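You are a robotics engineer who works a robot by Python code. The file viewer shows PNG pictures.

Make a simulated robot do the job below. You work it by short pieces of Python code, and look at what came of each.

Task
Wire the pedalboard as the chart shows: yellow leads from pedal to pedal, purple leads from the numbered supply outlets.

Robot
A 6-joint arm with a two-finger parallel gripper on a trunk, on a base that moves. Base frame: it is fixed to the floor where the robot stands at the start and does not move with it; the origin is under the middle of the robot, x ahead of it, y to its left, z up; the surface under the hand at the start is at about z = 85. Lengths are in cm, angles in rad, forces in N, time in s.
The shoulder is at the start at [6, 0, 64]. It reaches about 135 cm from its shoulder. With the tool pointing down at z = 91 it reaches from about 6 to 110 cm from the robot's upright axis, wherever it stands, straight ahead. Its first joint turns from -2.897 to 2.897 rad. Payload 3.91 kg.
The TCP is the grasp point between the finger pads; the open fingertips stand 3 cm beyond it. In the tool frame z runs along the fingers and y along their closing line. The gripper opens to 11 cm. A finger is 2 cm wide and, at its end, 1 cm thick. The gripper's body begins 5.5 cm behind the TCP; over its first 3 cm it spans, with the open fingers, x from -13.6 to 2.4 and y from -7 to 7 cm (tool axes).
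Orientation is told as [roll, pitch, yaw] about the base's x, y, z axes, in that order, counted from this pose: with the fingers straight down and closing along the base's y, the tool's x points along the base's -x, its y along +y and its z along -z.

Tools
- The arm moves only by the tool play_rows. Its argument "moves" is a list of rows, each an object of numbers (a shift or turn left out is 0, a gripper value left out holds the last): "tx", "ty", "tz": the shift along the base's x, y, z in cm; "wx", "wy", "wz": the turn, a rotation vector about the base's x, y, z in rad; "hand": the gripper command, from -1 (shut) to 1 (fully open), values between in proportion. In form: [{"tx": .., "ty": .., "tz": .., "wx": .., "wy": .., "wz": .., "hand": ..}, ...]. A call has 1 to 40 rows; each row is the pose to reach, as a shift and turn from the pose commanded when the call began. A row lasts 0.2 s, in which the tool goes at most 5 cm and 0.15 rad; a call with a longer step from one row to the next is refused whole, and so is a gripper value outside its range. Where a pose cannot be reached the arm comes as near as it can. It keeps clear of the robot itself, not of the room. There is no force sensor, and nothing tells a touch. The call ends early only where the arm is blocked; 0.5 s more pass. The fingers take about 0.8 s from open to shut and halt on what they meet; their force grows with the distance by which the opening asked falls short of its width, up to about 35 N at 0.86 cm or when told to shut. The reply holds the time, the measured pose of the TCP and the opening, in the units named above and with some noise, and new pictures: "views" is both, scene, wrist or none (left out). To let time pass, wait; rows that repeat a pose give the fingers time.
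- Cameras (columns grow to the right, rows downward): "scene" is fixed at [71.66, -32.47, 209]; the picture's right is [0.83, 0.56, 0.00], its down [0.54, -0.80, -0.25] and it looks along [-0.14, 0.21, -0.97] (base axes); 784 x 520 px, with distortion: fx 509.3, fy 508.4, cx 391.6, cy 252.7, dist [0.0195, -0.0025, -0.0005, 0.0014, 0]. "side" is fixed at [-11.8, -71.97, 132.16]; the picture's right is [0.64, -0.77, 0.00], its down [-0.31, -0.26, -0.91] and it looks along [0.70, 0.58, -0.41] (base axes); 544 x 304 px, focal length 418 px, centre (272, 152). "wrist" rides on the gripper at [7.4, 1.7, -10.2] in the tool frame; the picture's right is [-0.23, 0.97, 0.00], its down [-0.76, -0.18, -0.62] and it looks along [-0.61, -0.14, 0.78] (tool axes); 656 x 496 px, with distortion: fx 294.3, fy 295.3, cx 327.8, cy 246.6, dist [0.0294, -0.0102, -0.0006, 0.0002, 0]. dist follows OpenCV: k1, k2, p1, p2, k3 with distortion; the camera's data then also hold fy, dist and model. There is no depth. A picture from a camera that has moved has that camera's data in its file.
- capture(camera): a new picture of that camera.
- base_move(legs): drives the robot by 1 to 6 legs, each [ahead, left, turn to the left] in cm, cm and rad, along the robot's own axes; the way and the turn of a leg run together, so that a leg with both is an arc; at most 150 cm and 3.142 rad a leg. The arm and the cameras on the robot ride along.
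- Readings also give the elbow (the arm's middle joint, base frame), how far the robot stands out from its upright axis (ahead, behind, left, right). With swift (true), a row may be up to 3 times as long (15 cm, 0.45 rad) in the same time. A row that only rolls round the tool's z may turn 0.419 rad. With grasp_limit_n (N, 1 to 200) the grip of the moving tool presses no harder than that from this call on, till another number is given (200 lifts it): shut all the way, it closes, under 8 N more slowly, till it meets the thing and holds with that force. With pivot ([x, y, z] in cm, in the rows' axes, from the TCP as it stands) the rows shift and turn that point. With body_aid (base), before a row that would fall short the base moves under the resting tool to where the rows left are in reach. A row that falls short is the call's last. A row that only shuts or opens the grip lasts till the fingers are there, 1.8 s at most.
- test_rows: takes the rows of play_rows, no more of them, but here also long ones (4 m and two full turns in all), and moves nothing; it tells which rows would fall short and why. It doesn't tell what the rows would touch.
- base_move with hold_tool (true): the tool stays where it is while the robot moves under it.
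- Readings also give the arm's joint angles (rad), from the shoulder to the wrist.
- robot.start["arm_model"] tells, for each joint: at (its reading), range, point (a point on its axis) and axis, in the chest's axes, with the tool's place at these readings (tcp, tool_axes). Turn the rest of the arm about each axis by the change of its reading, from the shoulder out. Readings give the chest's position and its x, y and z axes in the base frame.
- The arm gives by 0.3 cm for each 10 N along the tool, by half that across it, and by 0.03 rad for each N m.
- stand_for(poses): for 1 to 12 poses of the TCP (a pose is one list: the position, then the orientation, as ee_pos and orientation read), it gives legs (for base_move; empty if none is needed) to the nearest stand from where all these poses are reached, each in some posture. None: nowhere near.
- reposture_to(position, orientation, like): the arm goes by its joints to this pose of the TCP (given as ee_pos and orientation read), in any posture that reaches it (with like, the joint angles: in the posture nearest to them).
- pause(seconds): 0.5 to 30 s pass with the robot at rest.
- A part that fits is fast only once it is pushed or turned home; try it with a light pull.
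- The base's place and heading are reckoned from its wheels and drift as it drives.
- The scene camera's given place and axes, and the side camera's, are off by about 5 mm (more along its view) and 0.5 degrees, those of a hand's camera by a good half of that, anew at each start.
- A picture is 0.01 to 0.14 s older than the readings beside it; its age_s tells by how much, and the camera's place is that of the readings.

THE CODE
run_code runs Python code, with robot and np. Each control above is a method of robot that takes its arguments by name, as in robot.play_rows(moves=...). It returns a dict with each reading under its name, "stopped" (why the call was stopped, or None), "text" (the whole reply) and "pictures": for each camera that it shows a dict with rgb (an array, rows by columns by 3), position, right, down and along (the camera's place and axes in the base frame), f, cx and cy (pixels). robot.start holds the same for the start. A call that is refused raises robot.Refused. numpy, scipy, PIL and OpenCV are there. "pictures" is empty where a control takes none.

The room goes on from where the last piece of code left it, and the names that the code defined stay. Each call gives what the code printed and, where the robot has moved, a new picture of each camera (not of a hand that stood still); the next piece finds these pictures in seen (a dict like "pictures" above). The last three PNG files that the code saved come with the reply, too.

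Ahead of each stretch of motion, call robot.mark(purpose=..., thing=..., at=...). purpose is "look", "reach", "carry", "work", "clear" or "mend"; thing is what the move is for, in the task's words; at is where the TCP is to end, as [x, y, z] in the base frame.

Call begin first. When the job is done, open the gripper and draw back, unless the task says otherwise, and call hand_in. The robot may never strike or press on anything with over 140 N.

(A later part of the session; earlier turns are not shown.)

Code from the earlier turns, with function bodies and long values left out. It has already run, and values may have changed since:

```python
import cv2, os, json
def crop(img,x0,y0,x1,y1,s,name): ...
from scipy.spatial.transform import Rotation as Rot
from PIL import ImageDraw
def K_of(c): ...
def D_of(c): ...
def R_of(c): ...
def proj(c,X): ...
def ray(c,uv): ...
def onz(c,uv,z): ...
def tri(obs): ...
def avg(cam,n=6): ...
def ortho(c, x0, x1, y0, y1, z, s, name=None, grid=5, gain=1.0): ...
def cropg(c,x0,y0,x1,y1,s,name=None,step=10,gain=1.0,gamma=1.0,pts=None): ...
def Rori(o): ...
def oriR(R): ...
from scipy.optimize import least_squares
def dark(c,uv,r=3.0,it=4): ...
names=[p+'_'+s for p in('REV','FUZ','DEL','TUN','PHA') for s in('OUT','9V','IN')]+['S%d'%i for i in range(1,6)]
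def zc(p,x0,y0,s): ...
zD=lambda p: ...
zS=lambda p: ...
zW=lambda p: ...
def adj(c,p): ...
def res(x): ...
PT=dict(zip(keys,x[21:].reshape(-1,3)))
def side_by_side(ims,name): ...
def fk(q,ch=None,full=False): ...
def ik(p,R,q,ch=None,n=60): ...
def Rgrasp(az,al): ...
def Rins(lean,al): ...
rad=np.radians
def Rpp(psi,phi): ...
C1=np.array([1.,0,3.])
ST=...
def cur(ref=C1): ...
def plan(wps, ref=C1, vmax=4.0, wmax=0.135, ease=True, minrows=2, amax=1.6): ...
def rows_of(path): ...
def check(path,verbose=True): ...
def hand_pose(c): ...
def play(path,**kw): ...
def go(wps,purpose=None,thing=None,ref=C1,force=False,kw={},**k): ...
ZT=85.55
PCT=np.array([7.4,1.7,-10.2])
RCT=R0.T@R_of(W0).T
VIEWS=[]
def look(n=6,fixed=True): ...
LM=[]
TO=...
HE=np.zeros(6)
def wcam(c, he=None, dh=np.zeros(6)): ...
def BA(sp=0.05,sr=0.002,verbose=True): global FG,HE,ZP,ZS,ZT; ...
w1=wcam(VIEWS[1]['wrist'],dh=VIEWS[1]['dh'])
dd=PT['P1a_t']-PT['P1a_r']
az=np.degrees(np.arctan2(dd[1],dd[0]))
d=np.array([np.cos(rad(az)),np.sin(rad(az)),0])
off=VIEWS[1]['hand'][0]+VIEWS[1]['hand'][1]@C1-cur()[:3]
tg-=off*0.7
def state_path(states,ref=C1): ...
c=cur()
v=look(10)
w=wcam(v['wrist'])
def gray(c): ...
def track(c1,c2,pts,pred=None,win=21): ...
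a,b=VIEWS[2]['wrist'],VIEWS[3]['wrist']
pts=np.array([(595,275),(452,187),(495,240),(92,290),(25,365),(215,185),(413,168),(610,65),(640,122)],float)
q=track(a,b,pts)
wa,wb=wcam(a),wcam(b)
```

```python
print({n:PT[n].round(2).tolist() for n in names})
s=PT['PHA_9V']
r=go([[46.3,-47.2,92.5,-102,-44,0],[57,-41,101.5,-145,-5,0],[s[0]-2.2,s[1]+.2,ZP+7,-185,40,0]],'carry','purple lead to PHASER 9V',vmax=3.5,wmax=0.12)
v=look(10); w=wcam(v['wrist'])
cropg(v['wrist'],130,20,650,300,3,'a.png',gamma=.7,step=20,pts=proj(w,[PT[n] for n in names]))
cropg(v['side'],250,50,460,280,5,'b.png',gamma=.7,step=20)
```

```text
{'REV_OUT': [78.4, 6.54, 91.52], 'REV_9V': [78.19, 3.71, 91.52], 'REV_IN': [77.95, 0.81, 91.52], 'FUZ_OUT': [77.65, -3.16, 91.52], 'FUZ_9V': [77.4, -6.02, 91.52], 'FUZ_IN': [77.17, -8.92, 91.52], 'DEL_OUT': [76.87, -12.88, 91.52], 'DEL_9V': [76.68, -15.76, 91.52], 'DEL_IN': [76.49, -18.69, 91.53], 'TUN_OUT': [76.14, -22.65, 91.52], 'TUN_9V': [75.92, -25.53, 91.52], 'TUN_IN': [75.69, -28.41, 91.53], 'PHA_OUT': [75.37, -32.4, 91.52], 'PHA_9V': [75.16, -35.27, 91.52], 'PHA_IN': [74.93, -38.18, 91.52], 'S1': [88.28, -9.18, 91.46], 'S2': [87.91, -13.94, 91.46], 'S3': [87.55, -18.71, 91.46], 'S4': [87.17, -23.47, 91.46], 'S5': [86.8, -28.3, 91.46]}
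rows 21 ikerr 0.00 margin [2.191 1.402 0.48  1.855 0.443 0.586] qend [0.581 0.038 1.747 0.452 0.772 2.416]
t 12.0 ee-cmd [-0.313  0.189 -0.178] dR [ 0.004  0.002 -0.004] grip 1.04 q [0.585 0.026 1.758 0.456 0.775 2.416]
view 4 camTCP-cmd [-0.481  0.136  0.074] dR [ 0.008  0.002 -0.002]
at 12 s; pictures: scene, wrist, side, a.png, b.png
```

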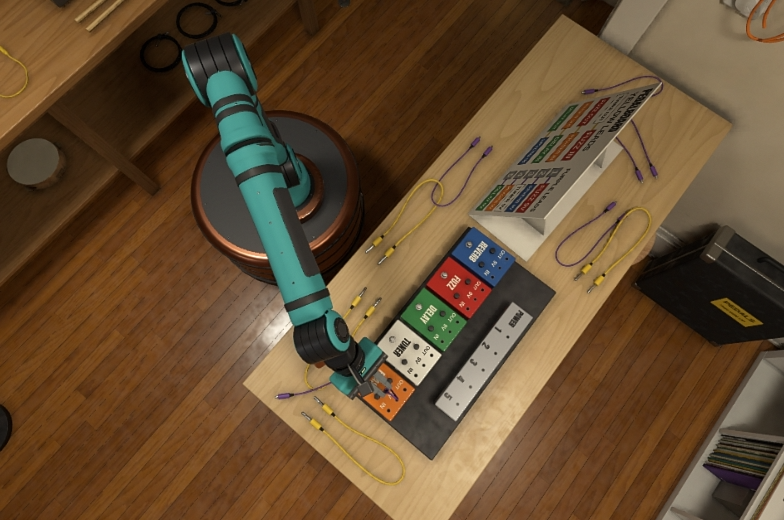

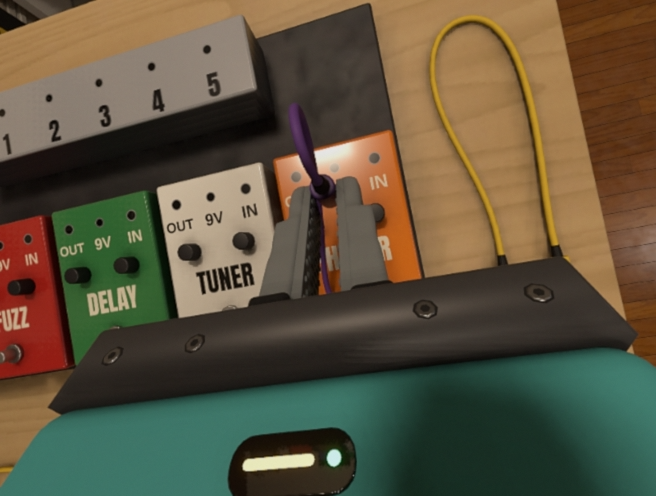

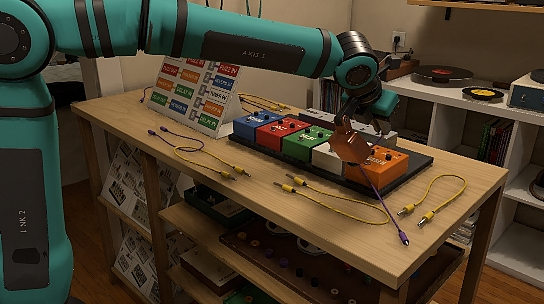

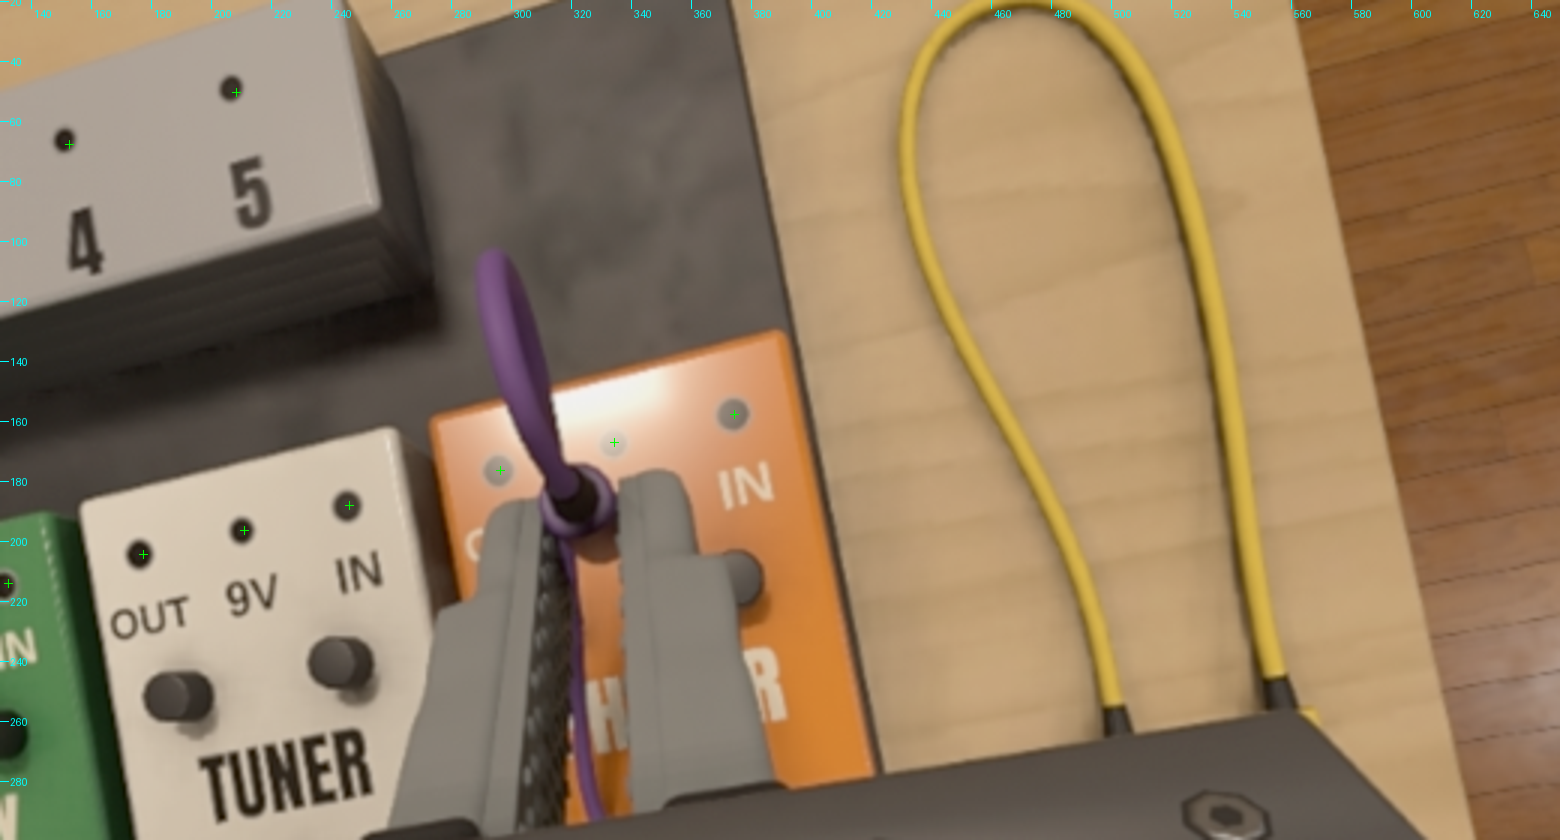

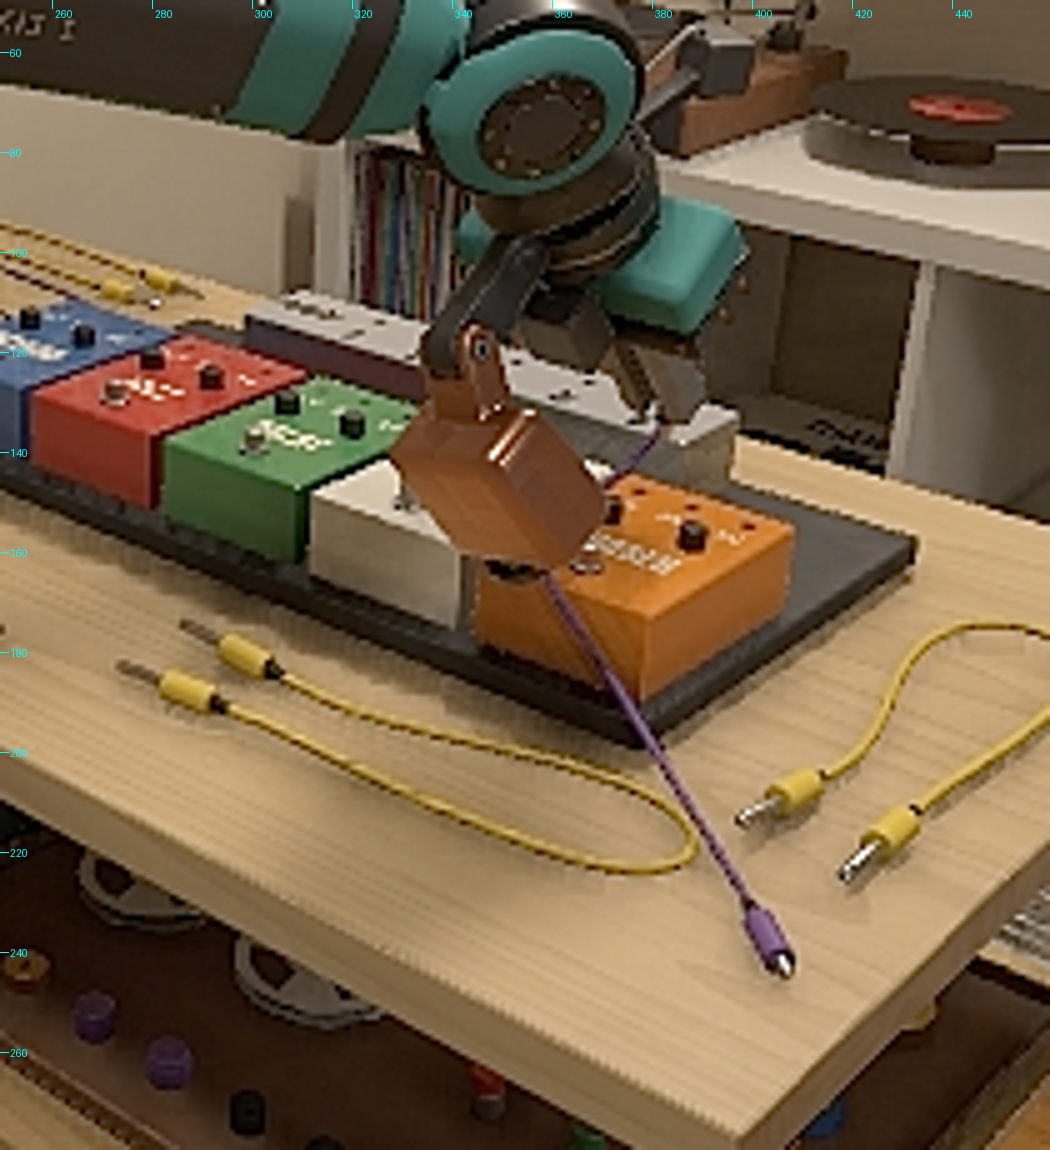

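```python
v=VIEWS[4]; w=wcam(v['wrist'])
def blob(c,uv,r,it=5):
    # centre of a round patch that differs in colour from the ring around it
    img=c['rgb'].astype(float); u,v=uv
    for _ in range(it):
        R=int(np.ceil(r*1.7))+2; x0,y0=int(round(u)),int(round(v))
        if x0-R<0 or y0-R<0 or x0+R>=img.shape[1] or y0+R>=img.shape[0]: return None
        yy,xx=np.mgrid[y0-R:y0+R+1,x0-R:x0+R+1]; p=img[yy,xx]; d=np.hypot(xx-u,yy-v)
        ring=(d>r*1.35+.5)&(d<r*1.7+1.2); A=np.c_[np.ones(ring.sum()),xx[ring]-u,yy[ring]-v]
        co=np.linalg.lstsq(A,p[ring],rcond=None)[0]; rs=np.abs(A@co-p[ring]).mean()
        bg=co[0]+(xx-u)[...,None]*co[1]+(yy-v)[...,None]*co[2]
        df=p-bg; core=np.median(df[d<max(r*.6,1.2)],0); n=np.linalg.norm(core)
        if n<8: return None
        a=df@core/n**2; wt=np.clip((a-.25)/.5,0,1)*(d<=r*1.35+.5)
        if wt.sum()<1: return None
        u,v=(wt*xx).sum()/wt.sum(),(wt*yy).sum()/wt.sum()
    return np.array([u,v]),np.sqrt(wt.sum()/np.pi),n,rs
def srad(n): return 0.33 if (n[0]=='S' or n.endswith('9V')) else 0.38
def find_sockets(w,skip=(),tol=5,verbose=False):
    out={}
    for n in names:
        if n in skip: continue
        dep=(PT[n]-w['position'])@w['along']
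        if dep<3: continue
        uv=proj(w,PT[n]); r=srad(n)*294/dep
        if not(0<uv[0]<656 and 0<uv[1]<330): continue
        b=blob(w,uv,r)
        if b is None: continue
        ok=np.linalg.norm(b[0]-uv)<tol and 0.75<b[1]/r<1.25 and b[3]<0.12*b[2]
        if verbose: print(n,b[0],b[0]-uv,'r %.2f'%(b[1]/r*srad(n)),'contr %.0f rs %.1f'%(b[2],b[3]),ok)
        if ok: out[n]=b[0]
    return out
f4=find_sockets(w,verbose=True)
cropg(v['wrist'],295,160,355,225,15,'a.png',gamma=.6,step=5)
cropg(v['scene'],340,350,420,425,12,'b.png',gamma=.7,step=10)
cropg(v['side'],355,105,405,160,16,'c.png',gamma=.6,step=5)
```

```text
FUZ_IN [ 27.616 238.592] [-2.06  -0.243] r 0.32 contr 118 rs 1.2 True
DEL_OUT [ 68.395 229.225] [-1.661 -0.139] r 0.30 contr 100 rs 1.4 True
DEL_9V [ 99.127 222.123] [-1.28   0.195] r 0.25 contr 113 rs 1.0 True
DEL_IN [130.79  214.839] [-1.45   0.847] r 0.30 contr 100 rs 1.0 True
TUN_OUT [176.008 204.416] [-1.261  0.208] r 0.36 contr 289 rs 0.6 True
TUN_9V [210.12  196.505] [-0.91   0.317] r 0.32 contr 274 rs 0.7 True
TUN_IN [245.242 188.294] [-0.75   0.155] r 0.38 contr 240 rs 0.5 True
PHA_OUT [295.631 176.586] [-0.843  0.258] r 0.38 contr 80 rs 2.6 True
PHA_9V [334.144 167.835] [-0.166  0.726] r 0.32 contr 36 rs 2.8 True
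PHA_IN [373.988 157.711] [-0.336  0.169] r 0.38 contr 108 rs 1.5 True
S2 [48.59  97.776] [-2.891 -1.135] r 0.29 contr 196 rs 0.6 True
S3 [98.397 82.465] [-2.353 -1.12 ] r 0.30 contr 194 rs 0.5 True
S4 [151.008  66.268] [-1.737 -1.339] r 0.30 contr 203 rs 0.4 True
S5 [206.531  49.01 ] [-1.943 -1.285] r 0.31 contr 195 rs 0.3 True
at 12 s; pictures: a.png, b.png, c.png
```

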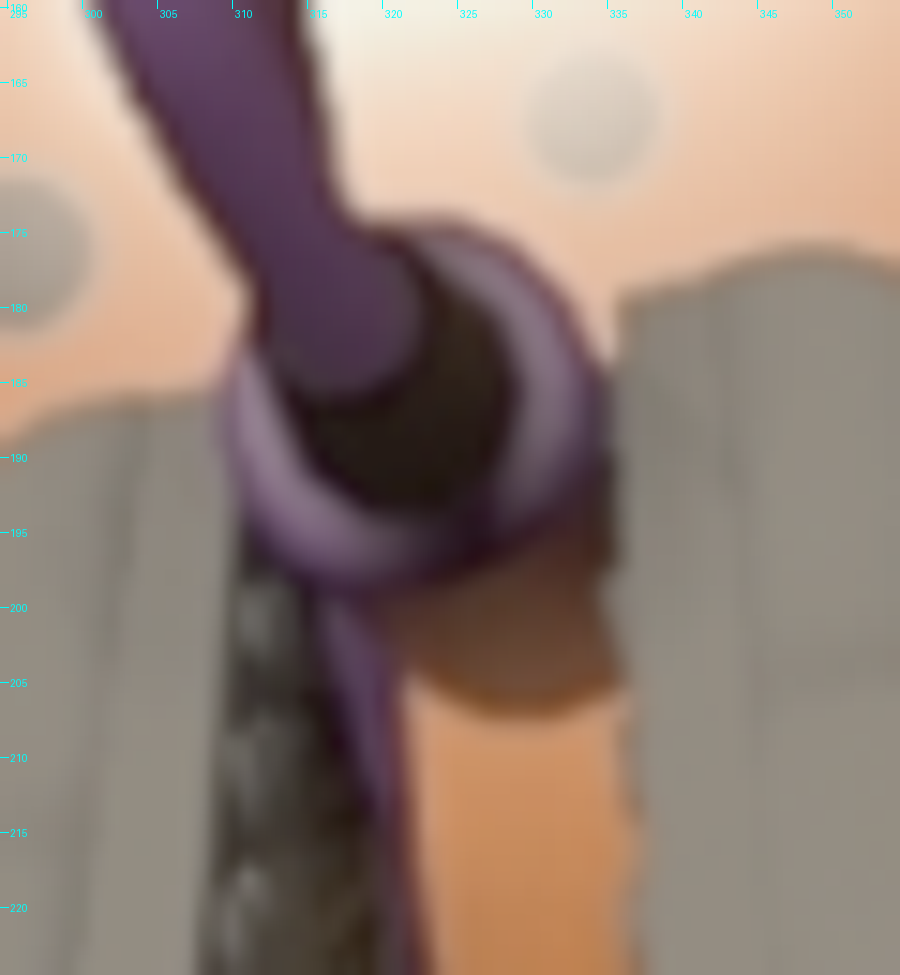

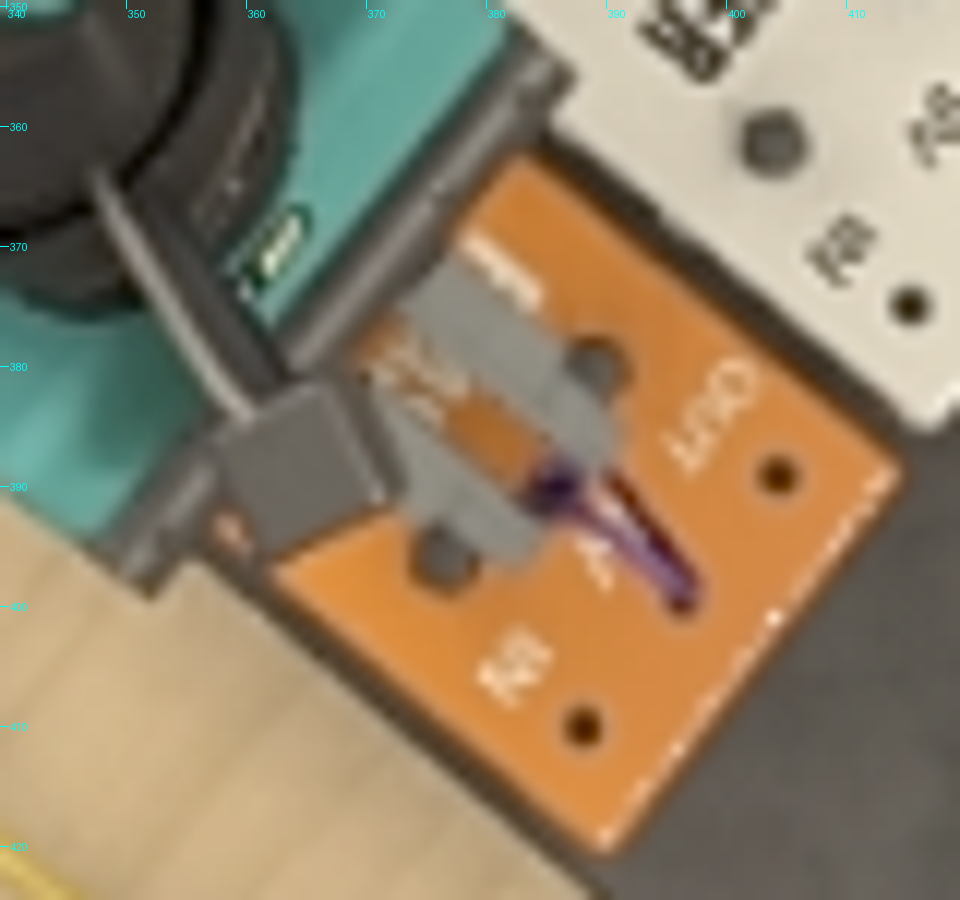

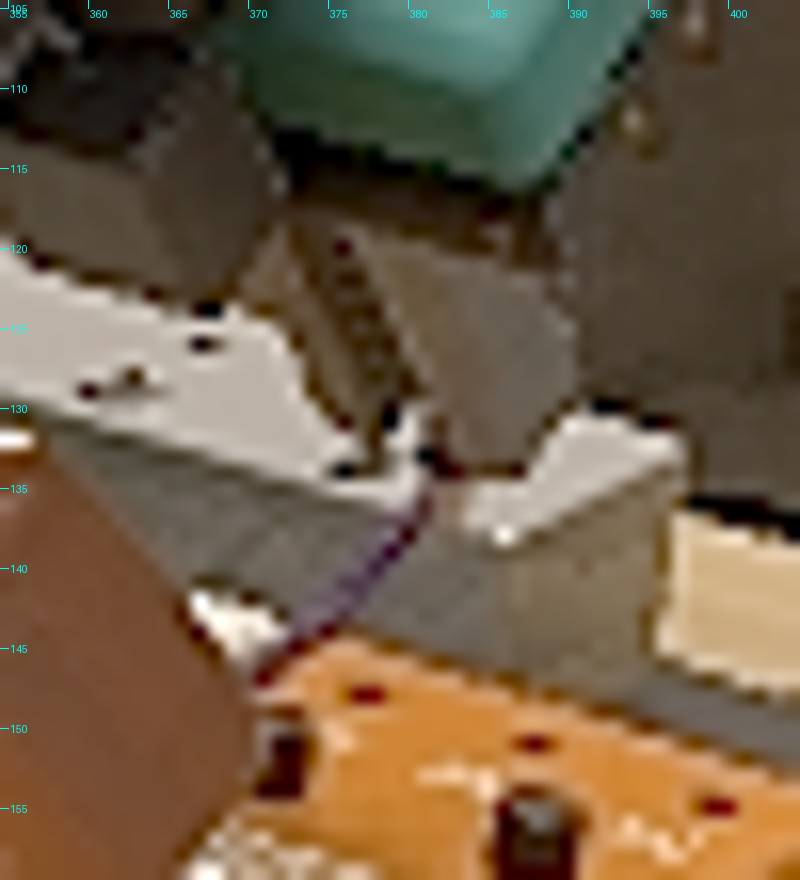

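```python
from scipy.ndimage import map_coordinates, gaussian_filter1d
for n,uv in f4.items(): LM.append((4,'wrist',n,uv,0.15))
for n,uv in {'P1a_e':(322.4,185.2),'P1a_r':(318.1,179.8),'P1a_f':(330.6,196.3),'corner':(307.5,201)}.items(): LM.append((2,'wrist',n,np.array(uv),.7))
VIEWS[2]['w']=3.2; VIEWS[4]['w']=1.04
TO+=[(2,'side',(1,1,3),(385.3,252.2),.8),(2,'side',(-1,-1,3),(379.3,256.3),.6),(4,'wrist',(1,1,3),(335.5,179.3),.6)]
BA(sp=0.08,sr=0.002)
def tcam(c):
    c2=dict(c); c2['position']=PCT+HE[:3]; c2['right'],c2['down'],c2['along']=(Rot.from_rotvec(HE[3:]).as_matrix()@RCT).T; return c2
GEO={'P':dict(r=.55,L=2.7,Lp=.85,rb=.33,Lr=.95),'Y':dict(r=.72,L=2.7,Lp=2.9,rb=.36,Lr=.95)}
def plug_axes(x,al):
    t=rad(al)+x[3]; a=np.array([-np.sin(t)*np.cos(x[4]),np.sin(x[4]),np.cos(t)*np.cos(x[4])])
    e1=np.cross([0,1,0],a); e1/=np.linalg.norm(e1); e2=np.cross(a,e1); return a,e1,e2   # e1: away from hand (table side), e2: +y
def fit_plug(c,kind,E0,al=40,arcs=None,name=None,tilt0=0.,srch=(3,2,1.5,1.2),show=True):
    g=GEO[kind]; tc=tcam(c); img=(c['rgb'].astype(float)/255)**0.7*255
    arcs=arcs or {'rear':[(-180,180)],'base':[(60,250)],'front':[(135,195)]}
    def pts(x,dr=0.):
        a,e1,e2=plug_axes(x,al); out=[];lab=[]
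        for k,(s,r) in {'rear':(0.03,g['r']),'base':(0,g['rb']),'front':(g['L']-.03,g['r'])}.items():
            for a0,a1 in arcs.get(k,[]):
                th=rad(np.arange(a0,a1+.1,6 if k!='front' else 3.))
                out.append(x[:3]+s*a+(r+dr)*(np.cos(th)[:,None]*e1+np.sin(th)[:,None]*e2)); lab+=[k]*len(th)
        return proj(tc,np.concatenate(out)),np.array(lab)
    x=np.r_[E0,tilt0,0.,0.]; a0=plug_axes(np.zeros(5),al)[0]
    for sr in srch:
        uv,lab=pts(x); n=pts(x,.02)[0]-uv; n/=np.linalg.norm(n,axis=1,keepdims=True)
        ts=np.arange(-sr-1,sr+1.01,.1); Q=uv[:,None]+ts[None,:,None]*n[:,None]
        pr=np.stack([map_coordinates(img[...,k],[Q[...,1],Q[...,0]],order=3) for k in range(3)],-1)
        gr=np.linalg.norm(gaussian_filter1d(pr,3,axis=1,order=1),axis=2)*10; gr[:,np.abs(ts)>sr]=0
        j=gr.argmax(1); mag=gr.max(1); ok=(np.abs(ts[j])<sr-.11)&(mag>5); ed=uv+ts[j][:,None]*n; wt=ok*np.clip(mag/25,0,1)
        def res(x):
            e=((pts(x)[0]-ed)*n).sum(1)+x[5]*(lab=='base')
            return np.r_[wt*e/.3,x[1]/.04,(x[:3]-E0)@a0/.04,x[4]/.015,x[5]/.7]
        s=least_squares(res,x,loss='cauchy',f_scale=1.); x=s.x
    a,e1,e2=plug_axes(x,al); e=((pts(x)[0]-ed)*n).sum(1)+x[5]*(lab=='base')
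    tip=x[:3]+a*(g['L']+g['Lp'])
    print('E',x[:3],'tilt %.1f ytilt %.1f'%tuple(np.degrees(x[3:5])),'tip',tip,{k:(int((ok&(lab==k)).sum()),round(float(np.median(e[ok&(lab==k)])),2),round(float(np.median(np.abs(e[ok&(lab==k)]))),2)) for k in set(lab) if (ok&(lab==k)).any()})
    x0,y0,sc=295,160,12; im=cropg(c,x0,y0,360,225,sc,gamma=.6,step=5); dr=ImageDraw.Draw(im)
    for p_ in pts(x)[0]: u,v_=(p_-[x0,y0]+.5)*sc; dr.ellipse([u-1,v_-1,u+1,v_+1],fill=(0,255,0))
    for p_ in ed[ok]: u,v_=(p_-[x0,y0]+.5)*sc; dr.ellipse([u-1,v_-1,u+1,v_+1],fill=(255,0,0))
    if name: im.save(name)
    return dict(E=x[:3],a=a,tip=tip,tilt=np.degrees(x[3]),kind=kind,al=al,im=im)
p,R=wcam(VIEWS[2]['wrist'],dh=VIEWS[2]['dh'])['hand']; E0=R.T@(PT['P1a_e']-p+[0,0,.1]); print(E0, R.T@(PT['P1a_f']-PT['P1a_e']),np.linalg.norm(PT['P1a_t']-PT['P1a_e'])); E0[1]=0
PL=fit_plug(VIEWS[4]['wrist'],'P',E0,name='a.png')
PL3=fit_plug(VIEWS[3]['wrist'],'P',E0)
```

```text
0 side rms 0.28 []
0 scene rms 0.18 []
0 wrist rms 0.20 []
1 wrist rms 0.21 []
4 wrist rms 0.02 []
2 wrist rms 0.15 []
scene [ 0.118 -0.777  0.927 -0.002 -0.007  0.009] 
side [-0.003 -0.028 -0.296 -0.003  0.001  0.007] 
HE [-0.167 -0.02   0.037  0.    -0.     0.001] [0.049 0.032 0.079 0.002 0.002 0.002] 
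z [85.215 91.639 91.639] [0.091 0.098 0.109] fg [-0.07   0.094  0.064] 
dh [[-0.008  0.02  -0.068 -0.     0.001 -0.001]
 [-0.014  0.038  0.071 -0.     0.    -0.   ]
 [ 0.003 -0.034  0.015  0.    -0.    -0.   ]
 [ 0.015 -0.007 -0.028 -0.     0.001  0.001]]
[1.233 0.069 1.901] [-1.716 -0.003  2.062] 3.4864752534243406
E [1.497 0.074 1.548] tilt -0.2 ytilt -0.4 tip [-0.778  0.048  4.273] {np.str_('front'): (17, 0.01, 0.08), np.str_('rear'): (42, 0.01, 0.19), np.str_('base'): (32, 0.02, 0.12)}
E [1.428 0.053 1.682] tilt 0.1 ytilt -0.5 tip [-0.86   0.023  4.396] {np.str_('front'): (14, 0.01, 0.02), np.str_('rear'): (53, -0.0, 0.18), np.str_('base'): (32, 0.0, 0.15)}
at 12 s; pictures: a.png
```

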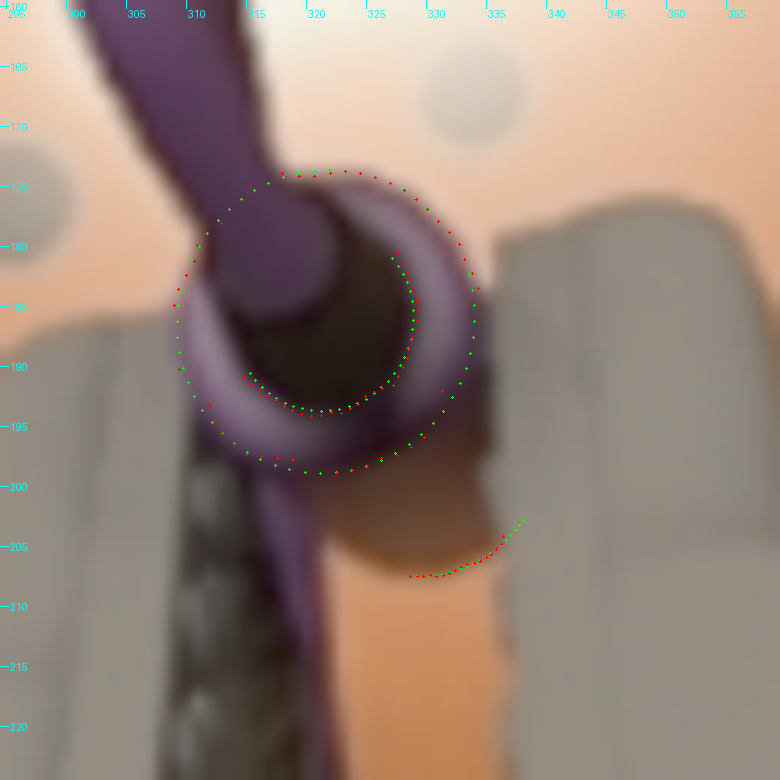

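```python
def fit_plug(c,kind,E0,al=40,arcs=None,name=None,tilt0=0.,srch=(3,2,1.5,1.2),sax=0.01):
    g=GEO[kind]; tc=tcam(c); img=(c['rgb'].astype(float)/255)**0.7*255
    arcs=arcs or {'rear':[(-180,180)],'base':[(60,250)],'front':[(160,220)]}
    def pts(x,dr=0.):
        a,e1,e2=plug_axes(x,al); out=[];lab=[]
        for k,(s,r) in {'rear':(0.03,g['r']+x[6]),'base':(0,g['rb']+x[5]),'front':(g['L']-.03,g['r']+x[6])}.items():
            for a0,a1 in arcs.get(k,[]):
                th=rad(np.arange(a0,a1+.1,6 if k!='front' else 3.))
                out.append(x[:3]+s*a+(r+dr)*(np.cos(th)[:,None]*e1+np.sin(th)[:,None]*e2)); lab+=[k]*len(th)
        return proj(tc,np.concatenate(out)),np.array(lab)
    x=np.r_[E0,rad(tilt0),0.,0.,0.]; a0=plug_axes(np.zeros(5),al)[0]
    for sr in srch:
        uv,lab=pts(x); n=pts(x,.02)[0]-uv; n/=np.linalg.norm(n,axis=1,keepdims=True)
        ts=np.arange(-sr-1,sr+1.01,.1); Q=uv[:,None]+ts[None,:,None]*n[:,None]
        pr=np.stack([map_coordinates(img[...,k],[Q[...,1],Q[...,0]],order=3) for k in range(3)],-1)
        gr=np.linalg.norm(gaussian_filter1d(pr,3,axis=1,order=1),axis=2)*10; gr[:,np.abs(ts)>sr]=0
        j=gr.argmax(1); mag=gr.max(1); ok=(np.abs(ts[j])<sr-.11)&(mag>5); ed=uv+ts[j][:,None]*n; wt=ok*np.clip(mag/25,0,1)
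        def res(x):
            e=wt*((pts(x)[0]-ed)*n).sum(1)/.3; e=np.sign(e)*np.sqrt(np.log1p(e*e))
            return np.r_[e,(x[1]-.04)/.05,(x[:3]-E0)@a0/sax,x[4]/.015,x[5]/.05,x[6]/.02]
        x=least_squares(res,x,x_scale=.02).x
    a,e1,e2=plug_axes(x,al); e=((pts(x)[0]-ed)*n).sum(1)
    tip=x[:3]+a*(g['L']+g['Lp'])
    print('E',x[:3],'tilt %.1f ytilt %.1f'%tuple(np.degrees(x[3:5])),'dr',x[5:],'tip',tip,{str(k):(int((ok&(lab==k)).sum()),round(float(np.median(np.abs(e[ok&(lab==k)]))),2)) for k in set(lab) if (ok&(lab==k)).any()})
    x0,y0,sc=297,160,10; im=cropg(c,x0,y0,357,225,sc,gamma=.6,step=5); dr=ImageDraw.Draw(im)
    for p_ in pts(x)[0]: u,v_=(p_-[x0,y0]+.5)*sc; dr.ellipse([u-1,v_-1,u+1,v_+1],fill=(0,255,0))
    for p_ in ed[ok]: u,v_=(p_-[x0,y0]+.5)*sc; dr.ellipse([u-1,v_-1,u+1,v_+1],fill=(255,0,0))
    if name: im.save(name)
    return dict(E=x[:3],a=a,tip=tip,tilt=np.degrees(x[3]),kind=kind,al=al,im=im)
PL=fit_plug(VIEWS[4]['wrist'],'P',E0,name='a.png')
PL3=fit_plug(VIEWS[3]['wrist'],'P',E0)
def locate(v,skip=(),extra=None,verbose=True,sp=0.12,sr=0.003):
    # hand pose from the sockets seen by the hand camera
    c=v['wrist']; w=wcam(c); f=find_sockets(w,skip)
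    if extra: f.update(extra)
    for it in range(2):
        ks=list(f)
        if not ks: print('no sockets'); return w,f
        X=np.array([PT[k] for k in ks]); U=np.array([f[k] for k in ks])
        def res(dh):
            e=((proj(wcam(c,dh=dh),X)-U)/.2).ravel(); return np.r_[np.sign(e)*np.sqrt(4*np.log1p(e*e/4)),dh[:3]/sp,dh[3:]/sr]
        dh=least_squares(res,np.zeros(6),x_scale=[.1]*3+[.003]*3).x; w=wcam(c,dh=dh)
        if it==0:
            f=find_sockets(w,skip,tol=2); f.update(extra or {})
    e=proj(w,X)-U
    if verbose: print('dh',dh,{k:np.round(ee,1).tolist() for k,ee in zip(ks,e)})
    v['w']=w; v['f']=f; return w,f
def aim(w,PL,sock):
    p,R=w['hand']; tip=p+R@PL['tip']; a=R@PL['a']
    print('tip-socket',tip-PT[sock],'axis',a,'hand-cmd at tip',tip-(ST['p']+ST['R']@PL['tip']))
    return tip,a
w,f=locate(VIEWS[4]); VIEWS[4]['w']=1.04; tip,a=aim(w,PL,'PHA_9V')
print({n:PT[n].round(2).tolist() for n in names})
```

```text
E [1.297 0.018 1.954] tilt 0.2 ytilt -0.2 dr [0.026 0.019] tip [-0.994  0.004  4.666] {'front': (21, 0.09), 'rear': (42, 0.19), 'base': (32, 0.11)}
E [1.296 0.015 1.953] tilt 0.5 ytilt -0.2 dr [0.037 0.014] tip [-1.009  0.     4.654] {'front': (19, 0.11), 'rear': (52, 0.2), 'base': (32, 0.1)}
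dh [ 0.016 -0.007 -0.028 -0.     0.001  0.001] {'FUZ_IN': [0.0, 0.0], 'DEL_OUT': [-0.0, 0.0], 'DEL_9V': [-0.0, -0.0], 'DEL_IN': [0.0, -0.0], 'TUN_OUT': [0.0, -0.0], 'TUN_9V': [-0.0, -0.0], 'TUN_IN': [-0.0, 0.0], 'PHA_OUT': [0.0, -0.0], 'PHA_9V': [-0.0, -0.0], 'PHA_IN': [0.0, 0.0], 'S2': [0.0, 0.0], 'S3': [-0.0, 0.0], 'S4': [-0.0, 0.0], 'S5': [0.0, -0.0]}
tip-socket [-3.033  0.384  4.36 ] axis [-0.006  0.012 -1.   ] hand-cmd at tip [-0.477  0.159  0.039]
{'REV_OUT': [78.35, 6.47, 91.64], 'REV_9V': [78.13, 3.65, 91.64], 'REV_IN': [77.9, 0.75, 91.64], 'FUZ_OUT': [77.59, -3.21, 91.64], 'FUZ_9V': [77.34, -6.07, 91.64], 'FUZ_IN': [77.14, -8.95, 91.64], 'DEL_OUT': [76.83, -12.92, 91.63], 'DEL_9V': [76.61, -15.81, 91.64], 'DEL_IN': [76.38, -18.69, 91.65], 'TUN_OUT': [76.08, -22.65, 91.64], 'TUN_9V': [75.85, -25.54, 91.64], 'TUN_IN': [75.63, -28.41, 91.64], 'PHA_OUT': [75.31, -32.38, 91.64], 'PHA_9V': [75.06, -35.26, 91.64], 'PHA_IN': [74.87, -38.15, 91.64], 'S1': [88.19, -9.23, 91.64], 'S2': [87.84, -13.97, 91.64], 'S3': [87.47, -18.74, 91.64], 'S4': [87.09, -23.51, 91.64], 'S5': [86.73, -28.27, 91.64]}
at 12 s; pictures: a.png
```

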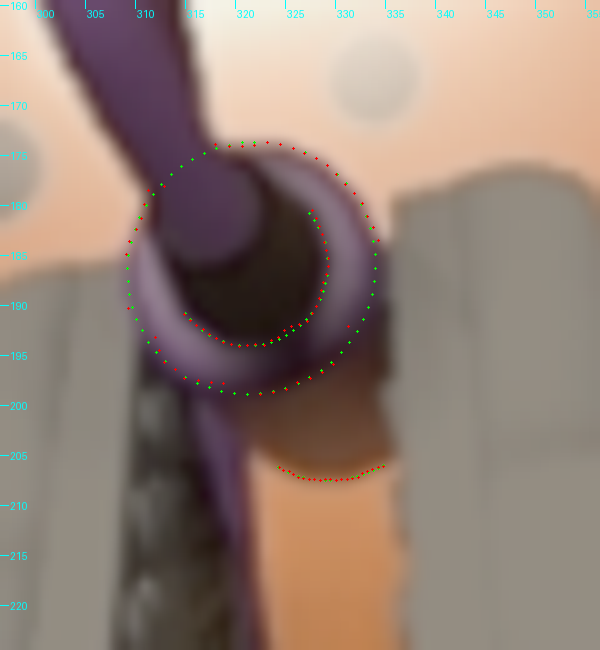

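```python
def grid_model(x):
    o=np.array([x[0],x[1]]); t=np.array([np.sin(x[2]),-np.cos(x[2])]); n=np.array([np.cos(x[2]),np.sin(x[2])]); out={}
    for i,nm in enumerate(names[:15]): out[nm]=np.r_[o+t*((i//3-2)*x[3]+(i%3-1)*x[4]),ZP]
    for i,nm in enumerate(names[15:]): out[nm]=np.r_[o+n*x[5]+t*(x[6]+(i-2)*x[7]),ZP]
    return out
def regrid():
    s=least_squares(lambda x: np.concatenate([(grid_model(x)[n]-PT[n])[:2] for n in names]),[76.6,-15.8,-.08,9.74,2.9,11,2,4.77],loss='soft_l1',f_scale=.01)
    print(s.x,np.abs(s.fun).max()); PT.update(grid_model(s.x)); return s.x
GX=regrid()
GEO['P'].update(r=.565,rb=.355,Lp=.8)
PL=fit_plug(VIEWS[4]['wrist'],'P',E0)
w,f=locate(VIEWS[4],skip=['PHA_9V']); VIEWS[4]['w']=1.04; tip,a=aim(w,PL,'PHA_9V')
def shift(d,purpose=None,thing=None,w=None,via=None,**k):
    c=cur(); e=c.copy(); e[:3]+=d
    if w is not None: e[5]=w
    wp=[e] if via is None else [np.r_[c[:3]+via,c[3:]],e]
    return go(wp,purpose,thing,**k)
d=PT['PHA_9V']+[0,0,.45]-tip
r=shift(d,'carry','purple lead to PHASER 9V',via=d*[.8,.8,.55],vmax=2.)
v=look(10); PL=fit_plug(v['wrist'],'P',E0); w,f=locate(v,skip=['PHA_9V']); tip,a=aim(w,PL,'PHA_9V')
cropg(v['wrist'],230,110,430,280,5,'a.png',gamma=.7,step=20,pts=proj(w,[PT[n] for n in names]))
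```

```text
[ 76.608 -15.809  -0.078   9.755   2.891  11.051   2.08    4.777] 0.05324724433231243
E [1.297 0.018 1.954] tilt 0.1 ytilt -0.2 dr [0.001 0.005] tip [-0.96   0.004  4.63 ] {'front': (21, 0.09), 'rear': (42, 0.18), 'base': (32, 0.1)}
dh [ 0.012 -0.    -0.034 -0.001  0.001  0.001] {'FUZ_IN': [0.1, 0.0], 'DEL_OUT': [-0.1, -0.0], 'DEL_9V': [-0.1, 0.0], 'DEL_IN': [0.0, 0.0], 'TUN_OUT': [-0.0, 0.0], 'TUN_9V': [-0.0, 0.0], 'TUN_IN': [0.0, 0.0], 'PHA_OUT': [0.0, -0.1], 'PHA_IN': [-0.0, 0.0], 'S2': [0.0, -0.0], 'S3': [0.0, -0.0], 'S4': [-0.0, 0.0], 'S5': [-0.0, 0.0]}
tip-socket [-3.065  0.386  4.408] axis [-0.005  0.012 -1.   ] hand-cmd at tip [-0.479  0.164  0.033]
rows 5 ikerr 0.00 margin [2.285 1.513 0.811 2.394 1.24  0.582] qend [0.56  0.095 1.754 0.468 0.706 2.401]
t 13.5 ee-cmd [-0.268  0.284 -0.149] dR [ 0.004  0.002 -0.003] grip 1.04 q [0.562 0.082 1.766 0.473 0.707 2.4  ]
view 5 camTCP-cmd [-0.322  0.143 -0.03 ] dR [ 0.007  0.003 -0.   ]
E [1.291 0.027 1.95 ] tilt 1.3 ytilt 1.5 dr [-0.006  0.003] tip [-1.017  0.116  4.579] {'front': (21, 0.34), 'rear': (37, 0.18), 'base': (32, 0.11)}
dh [-0.132  0.035  0.04  -0.    -0.001 -0.001] {'DEL_OUT': [-0.0, -0.0], 'DEL_9V': [0.1, -0.1], 'DEL_IN': [-0.0, -0.1], 'TUN_OUT': [-0.0, 0.0], 'TUN_9V': [-0.0, -0.0], 'TUN_IN': [0.0, -0.0], 'PHA_OUT': [1.3, 0.1], 'PHA_IN': [0.0, 0.0], 'S3': [0.0, 0.0], 'S4': [-0.0, 0.0], 'S5': [-0.1, 0.0]}
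tip-socket [-0.068 -0.063  0.422] axis [-0.026 -0.016 -1.   ] hand-cmd at tip [-0.462  0.206  0.003]
at 14 s; pictures: scene, wrist, side, a.png
```

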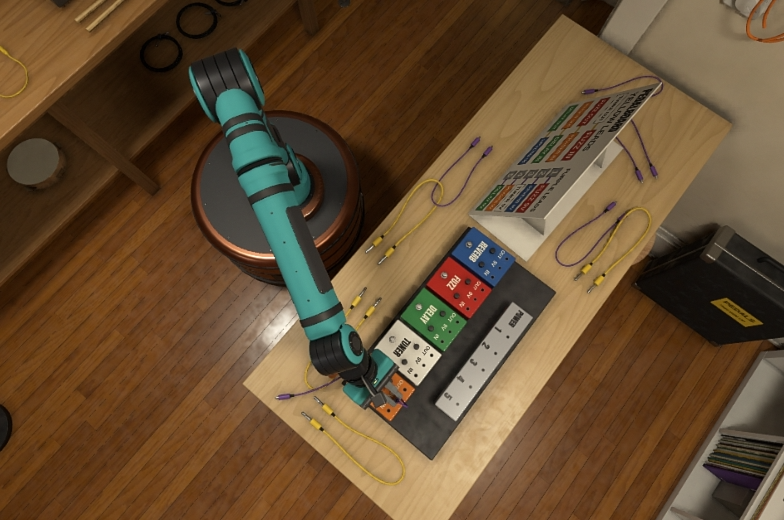

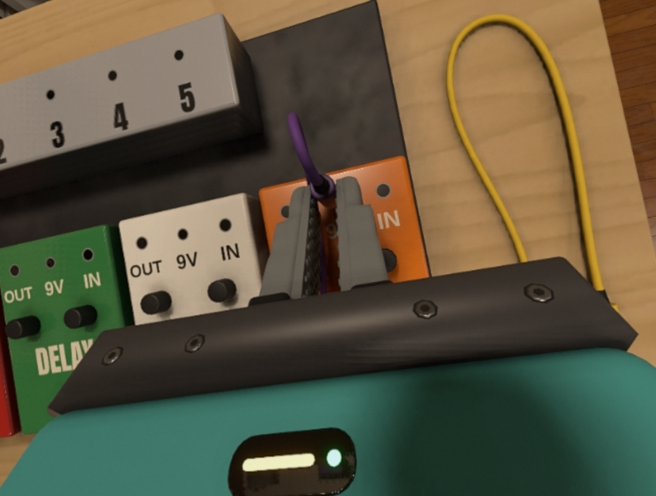

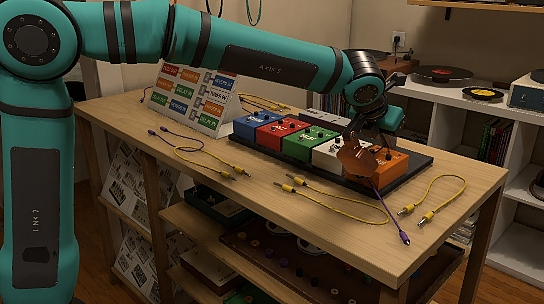

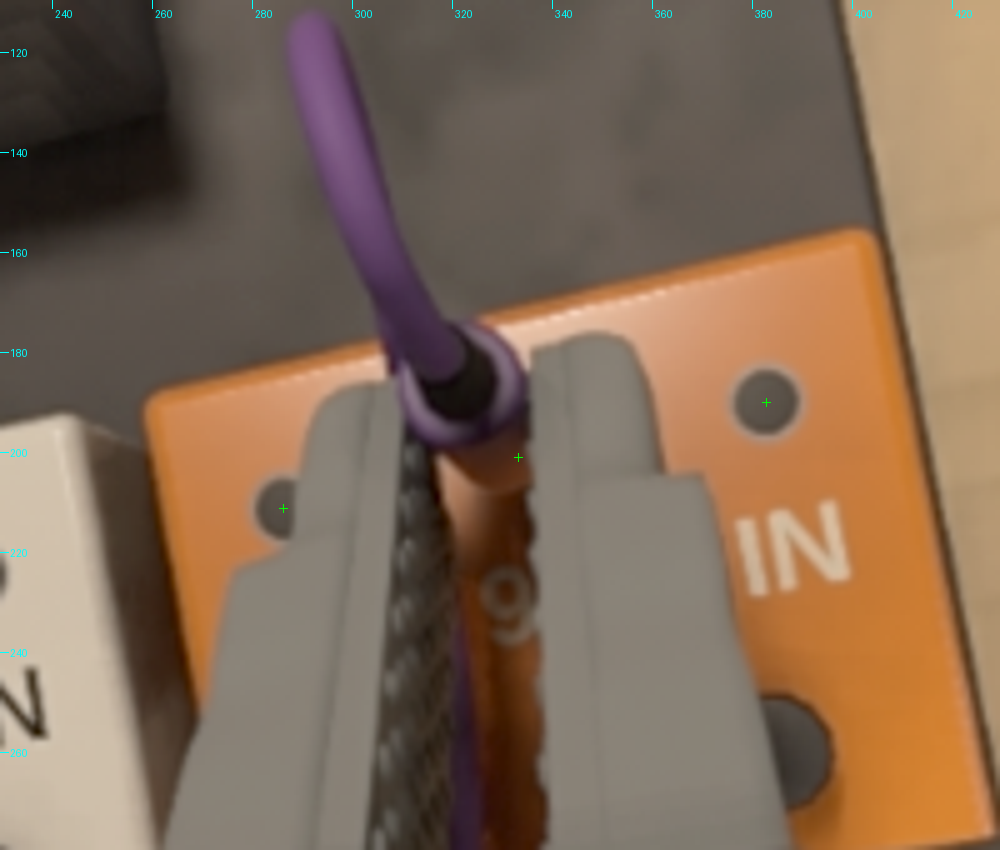

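```python
PL=fit_plug(VIEWS[4]['wrist'],'P',E0)
w,f=locate(VIEWS[5],skip=['PHA_9V','PHA_OUT']); tip,a=aim(w,PL,'PHA_9V')
def hdir(): return np.array([np.cos(rad(ST['psi'])),np.sin(rad(ST['psi'])),0])
def press(tip,sock,kind,over=0.4,thing='',step=0.45,lat=0.15):
    c=cur(); e=PT[sock]-tip; L=-e[2]+GEO[kind]['Lp']; n=int(np.ceil(L/step)); S=[]
    for i in range(1,n+1):
        s=c.copy(); s[:2]+=e[:2]; s[2]-=L*i/n; S.append(s)
    s=S[-1].copy(); s[2]-=over; s[:3]-=hdir()*over*lat; S.append(s)
    path=state_path(S); robot.mark(purpose='work',thing=thing,at=[float(t) for t in path[-1][0]])
    return play(path)
def seat(v,PL,sock,skip=()):
    w,f=locate(v,skip=list(skip)+[sock],verbose=False,sp=.3,sr=.006); p,R=w['hand']
    F=p+R@(PL['E']+PL['a']*GEO[PL['kind']]['L'])
    print('n',len(f),'front face - socket',F-PT[sock],'axis',R@PL['a'],'hand-cmd',F-(ST['p']+ST['R']@(PL['E']+PL['a']*GEO[PL['kind']]['L'])))
    return F-PT[sock]
r=press(tip,'PHA_9V','P',thing='purple lead into PHASER 9V')
v=look(10); PL2=fit_plug(v['wrist'],'P',E0); seat(v,PL,'PHA_9V',['PHA_OUT'])
side_by_side([cropg(v['wrist'],250,130,410,260,5,gamma=.7,step=20),PL2['im']],'a.png')
cropg(v['side'],320,110,420,200,8,'b.png',gamma=.6,step=10)
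```

```text
E [1.297 0.018 1.954] tilt 0.1 ytilt -0.2 dr [0.001 0.005] tip [-0.96   0.004  4.63 ] {'front': (21, 0.09), 'rear': (42, 0.18), 'base': (32, 0.1)}
dh [-0.13   0.037  0.04  -0.    -0.001 -0.001] {'DEL_OUT': [-0.0, -0.0], 'DEL_9V': [0.1, -0.1], 'DEL_IN': [-0.0, -0.0], 'TUN_OUT': [-0.0, 0.0], 'TUN_9V': [-0.0, 0.0], 'TUN_IN': [0.0, 0.0], 'PHA_IN': [0.1, 0.0], 'S3': [0.0, -0.0], 'S4': [-0.0, 0.0], 'S5': [-0.1, 0.0]}
tip-socket [0.019 0.043 0.421] axis [-0.004  0.011 -1.   ] hand-cmd at tip [-0.46   0.207  0.005]
t 14.9 ee-cmd [-0.299  0.142  0.282] dR [ 0.005 -0.003 -0.002] grip 1.04 q [0.564 0.089 1.784 0.494 0.684 2.375]
view 6 camTCP-cmd [-0.363  0.133  0.429] dR [ 0.007 -0.004  0.002]
E [1.297 0.019 1.955] tilt 1.1 ytilt -0.2 dr [-0.002  0.008] tip [-1.001  0.006  4.594] {'front': (18, 0.11), 'rear': (38, 0.18), 'base': (32, 0.09)}
n 9 front face - socket [0.028 0.    0.055] axis [ 0.001  0.012 -1.   ] hand-cmd [-0.494  0.215  0.459]
at 15 s; pictures: scene, wrist, side, a.png, b.png
```

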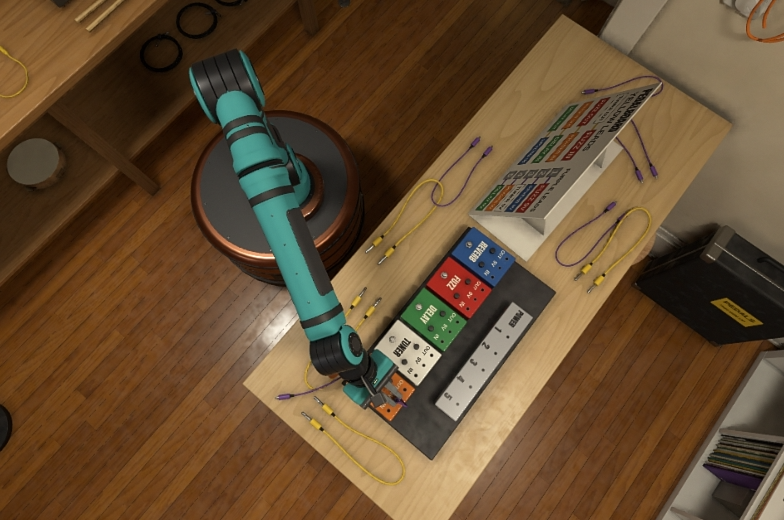

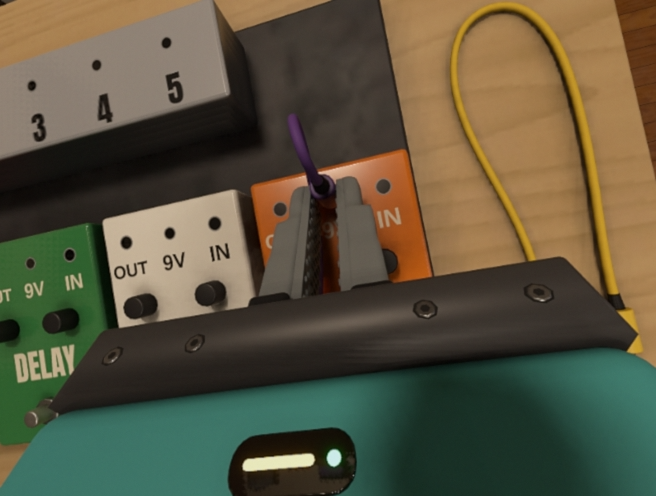

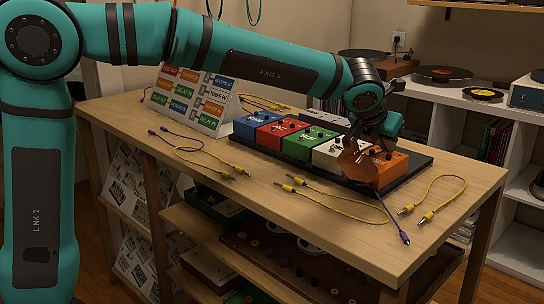

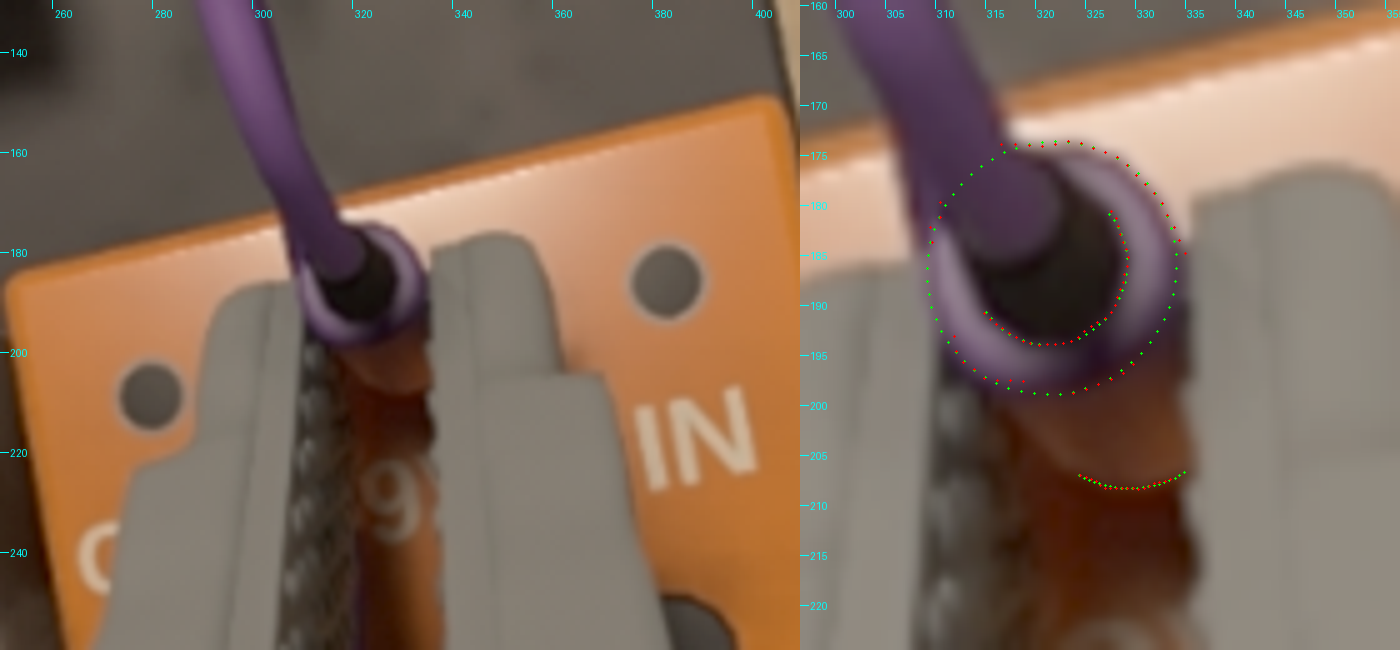

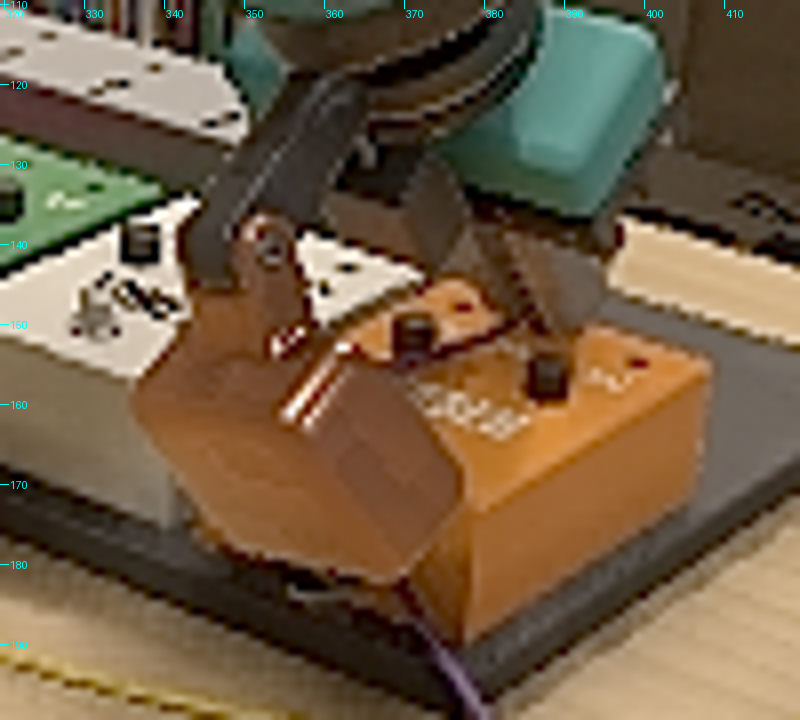

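```python
def pull(up,lat=0.06,thing=''):
    c=cur(); c[2]+=up; c[:3]+=hdir()*lat
    path=state_path([c]); robot.mark(purpose='work',thing=thing,at=[float(t) for t in path[-1][0]]); return play(path)
r=pull(0.455+0.14,thing='purple lead in PHASER 9V, light pull')
v=look(10,False); seat(v,PL,'PHA_9V'); PL2=fit_plug(v['wrist'],'P',E0)
```

```text
t 15.4 ee-cmd [-0.199  0.127 -0.333] dR [ 0.007  0.004 -0.003] grip 1.04 q [0.562 0.089 1.78  0.482 0.693 2.388]
view 7 camTCP-cmd [-0.285  0.143 -0.257] dR [0.008 0.007 0.001]
n 10 front face - socket [ 0.028 -0.001  0.019] axis [-0.008  0.014 -1.   ] hand-cmd [-0.434  0.209 -0.172]
E [1.298 0.018 1.955] tilt 1.1 ytilt -0.3 dr [0.    0.006] tip [-1.005 -0.     4.591] {'front': (18, 0.09), 'rear': (36, 0.18), 'base': (32, 0.09)}
at 15 s; pictures: scene, wrist, side
```

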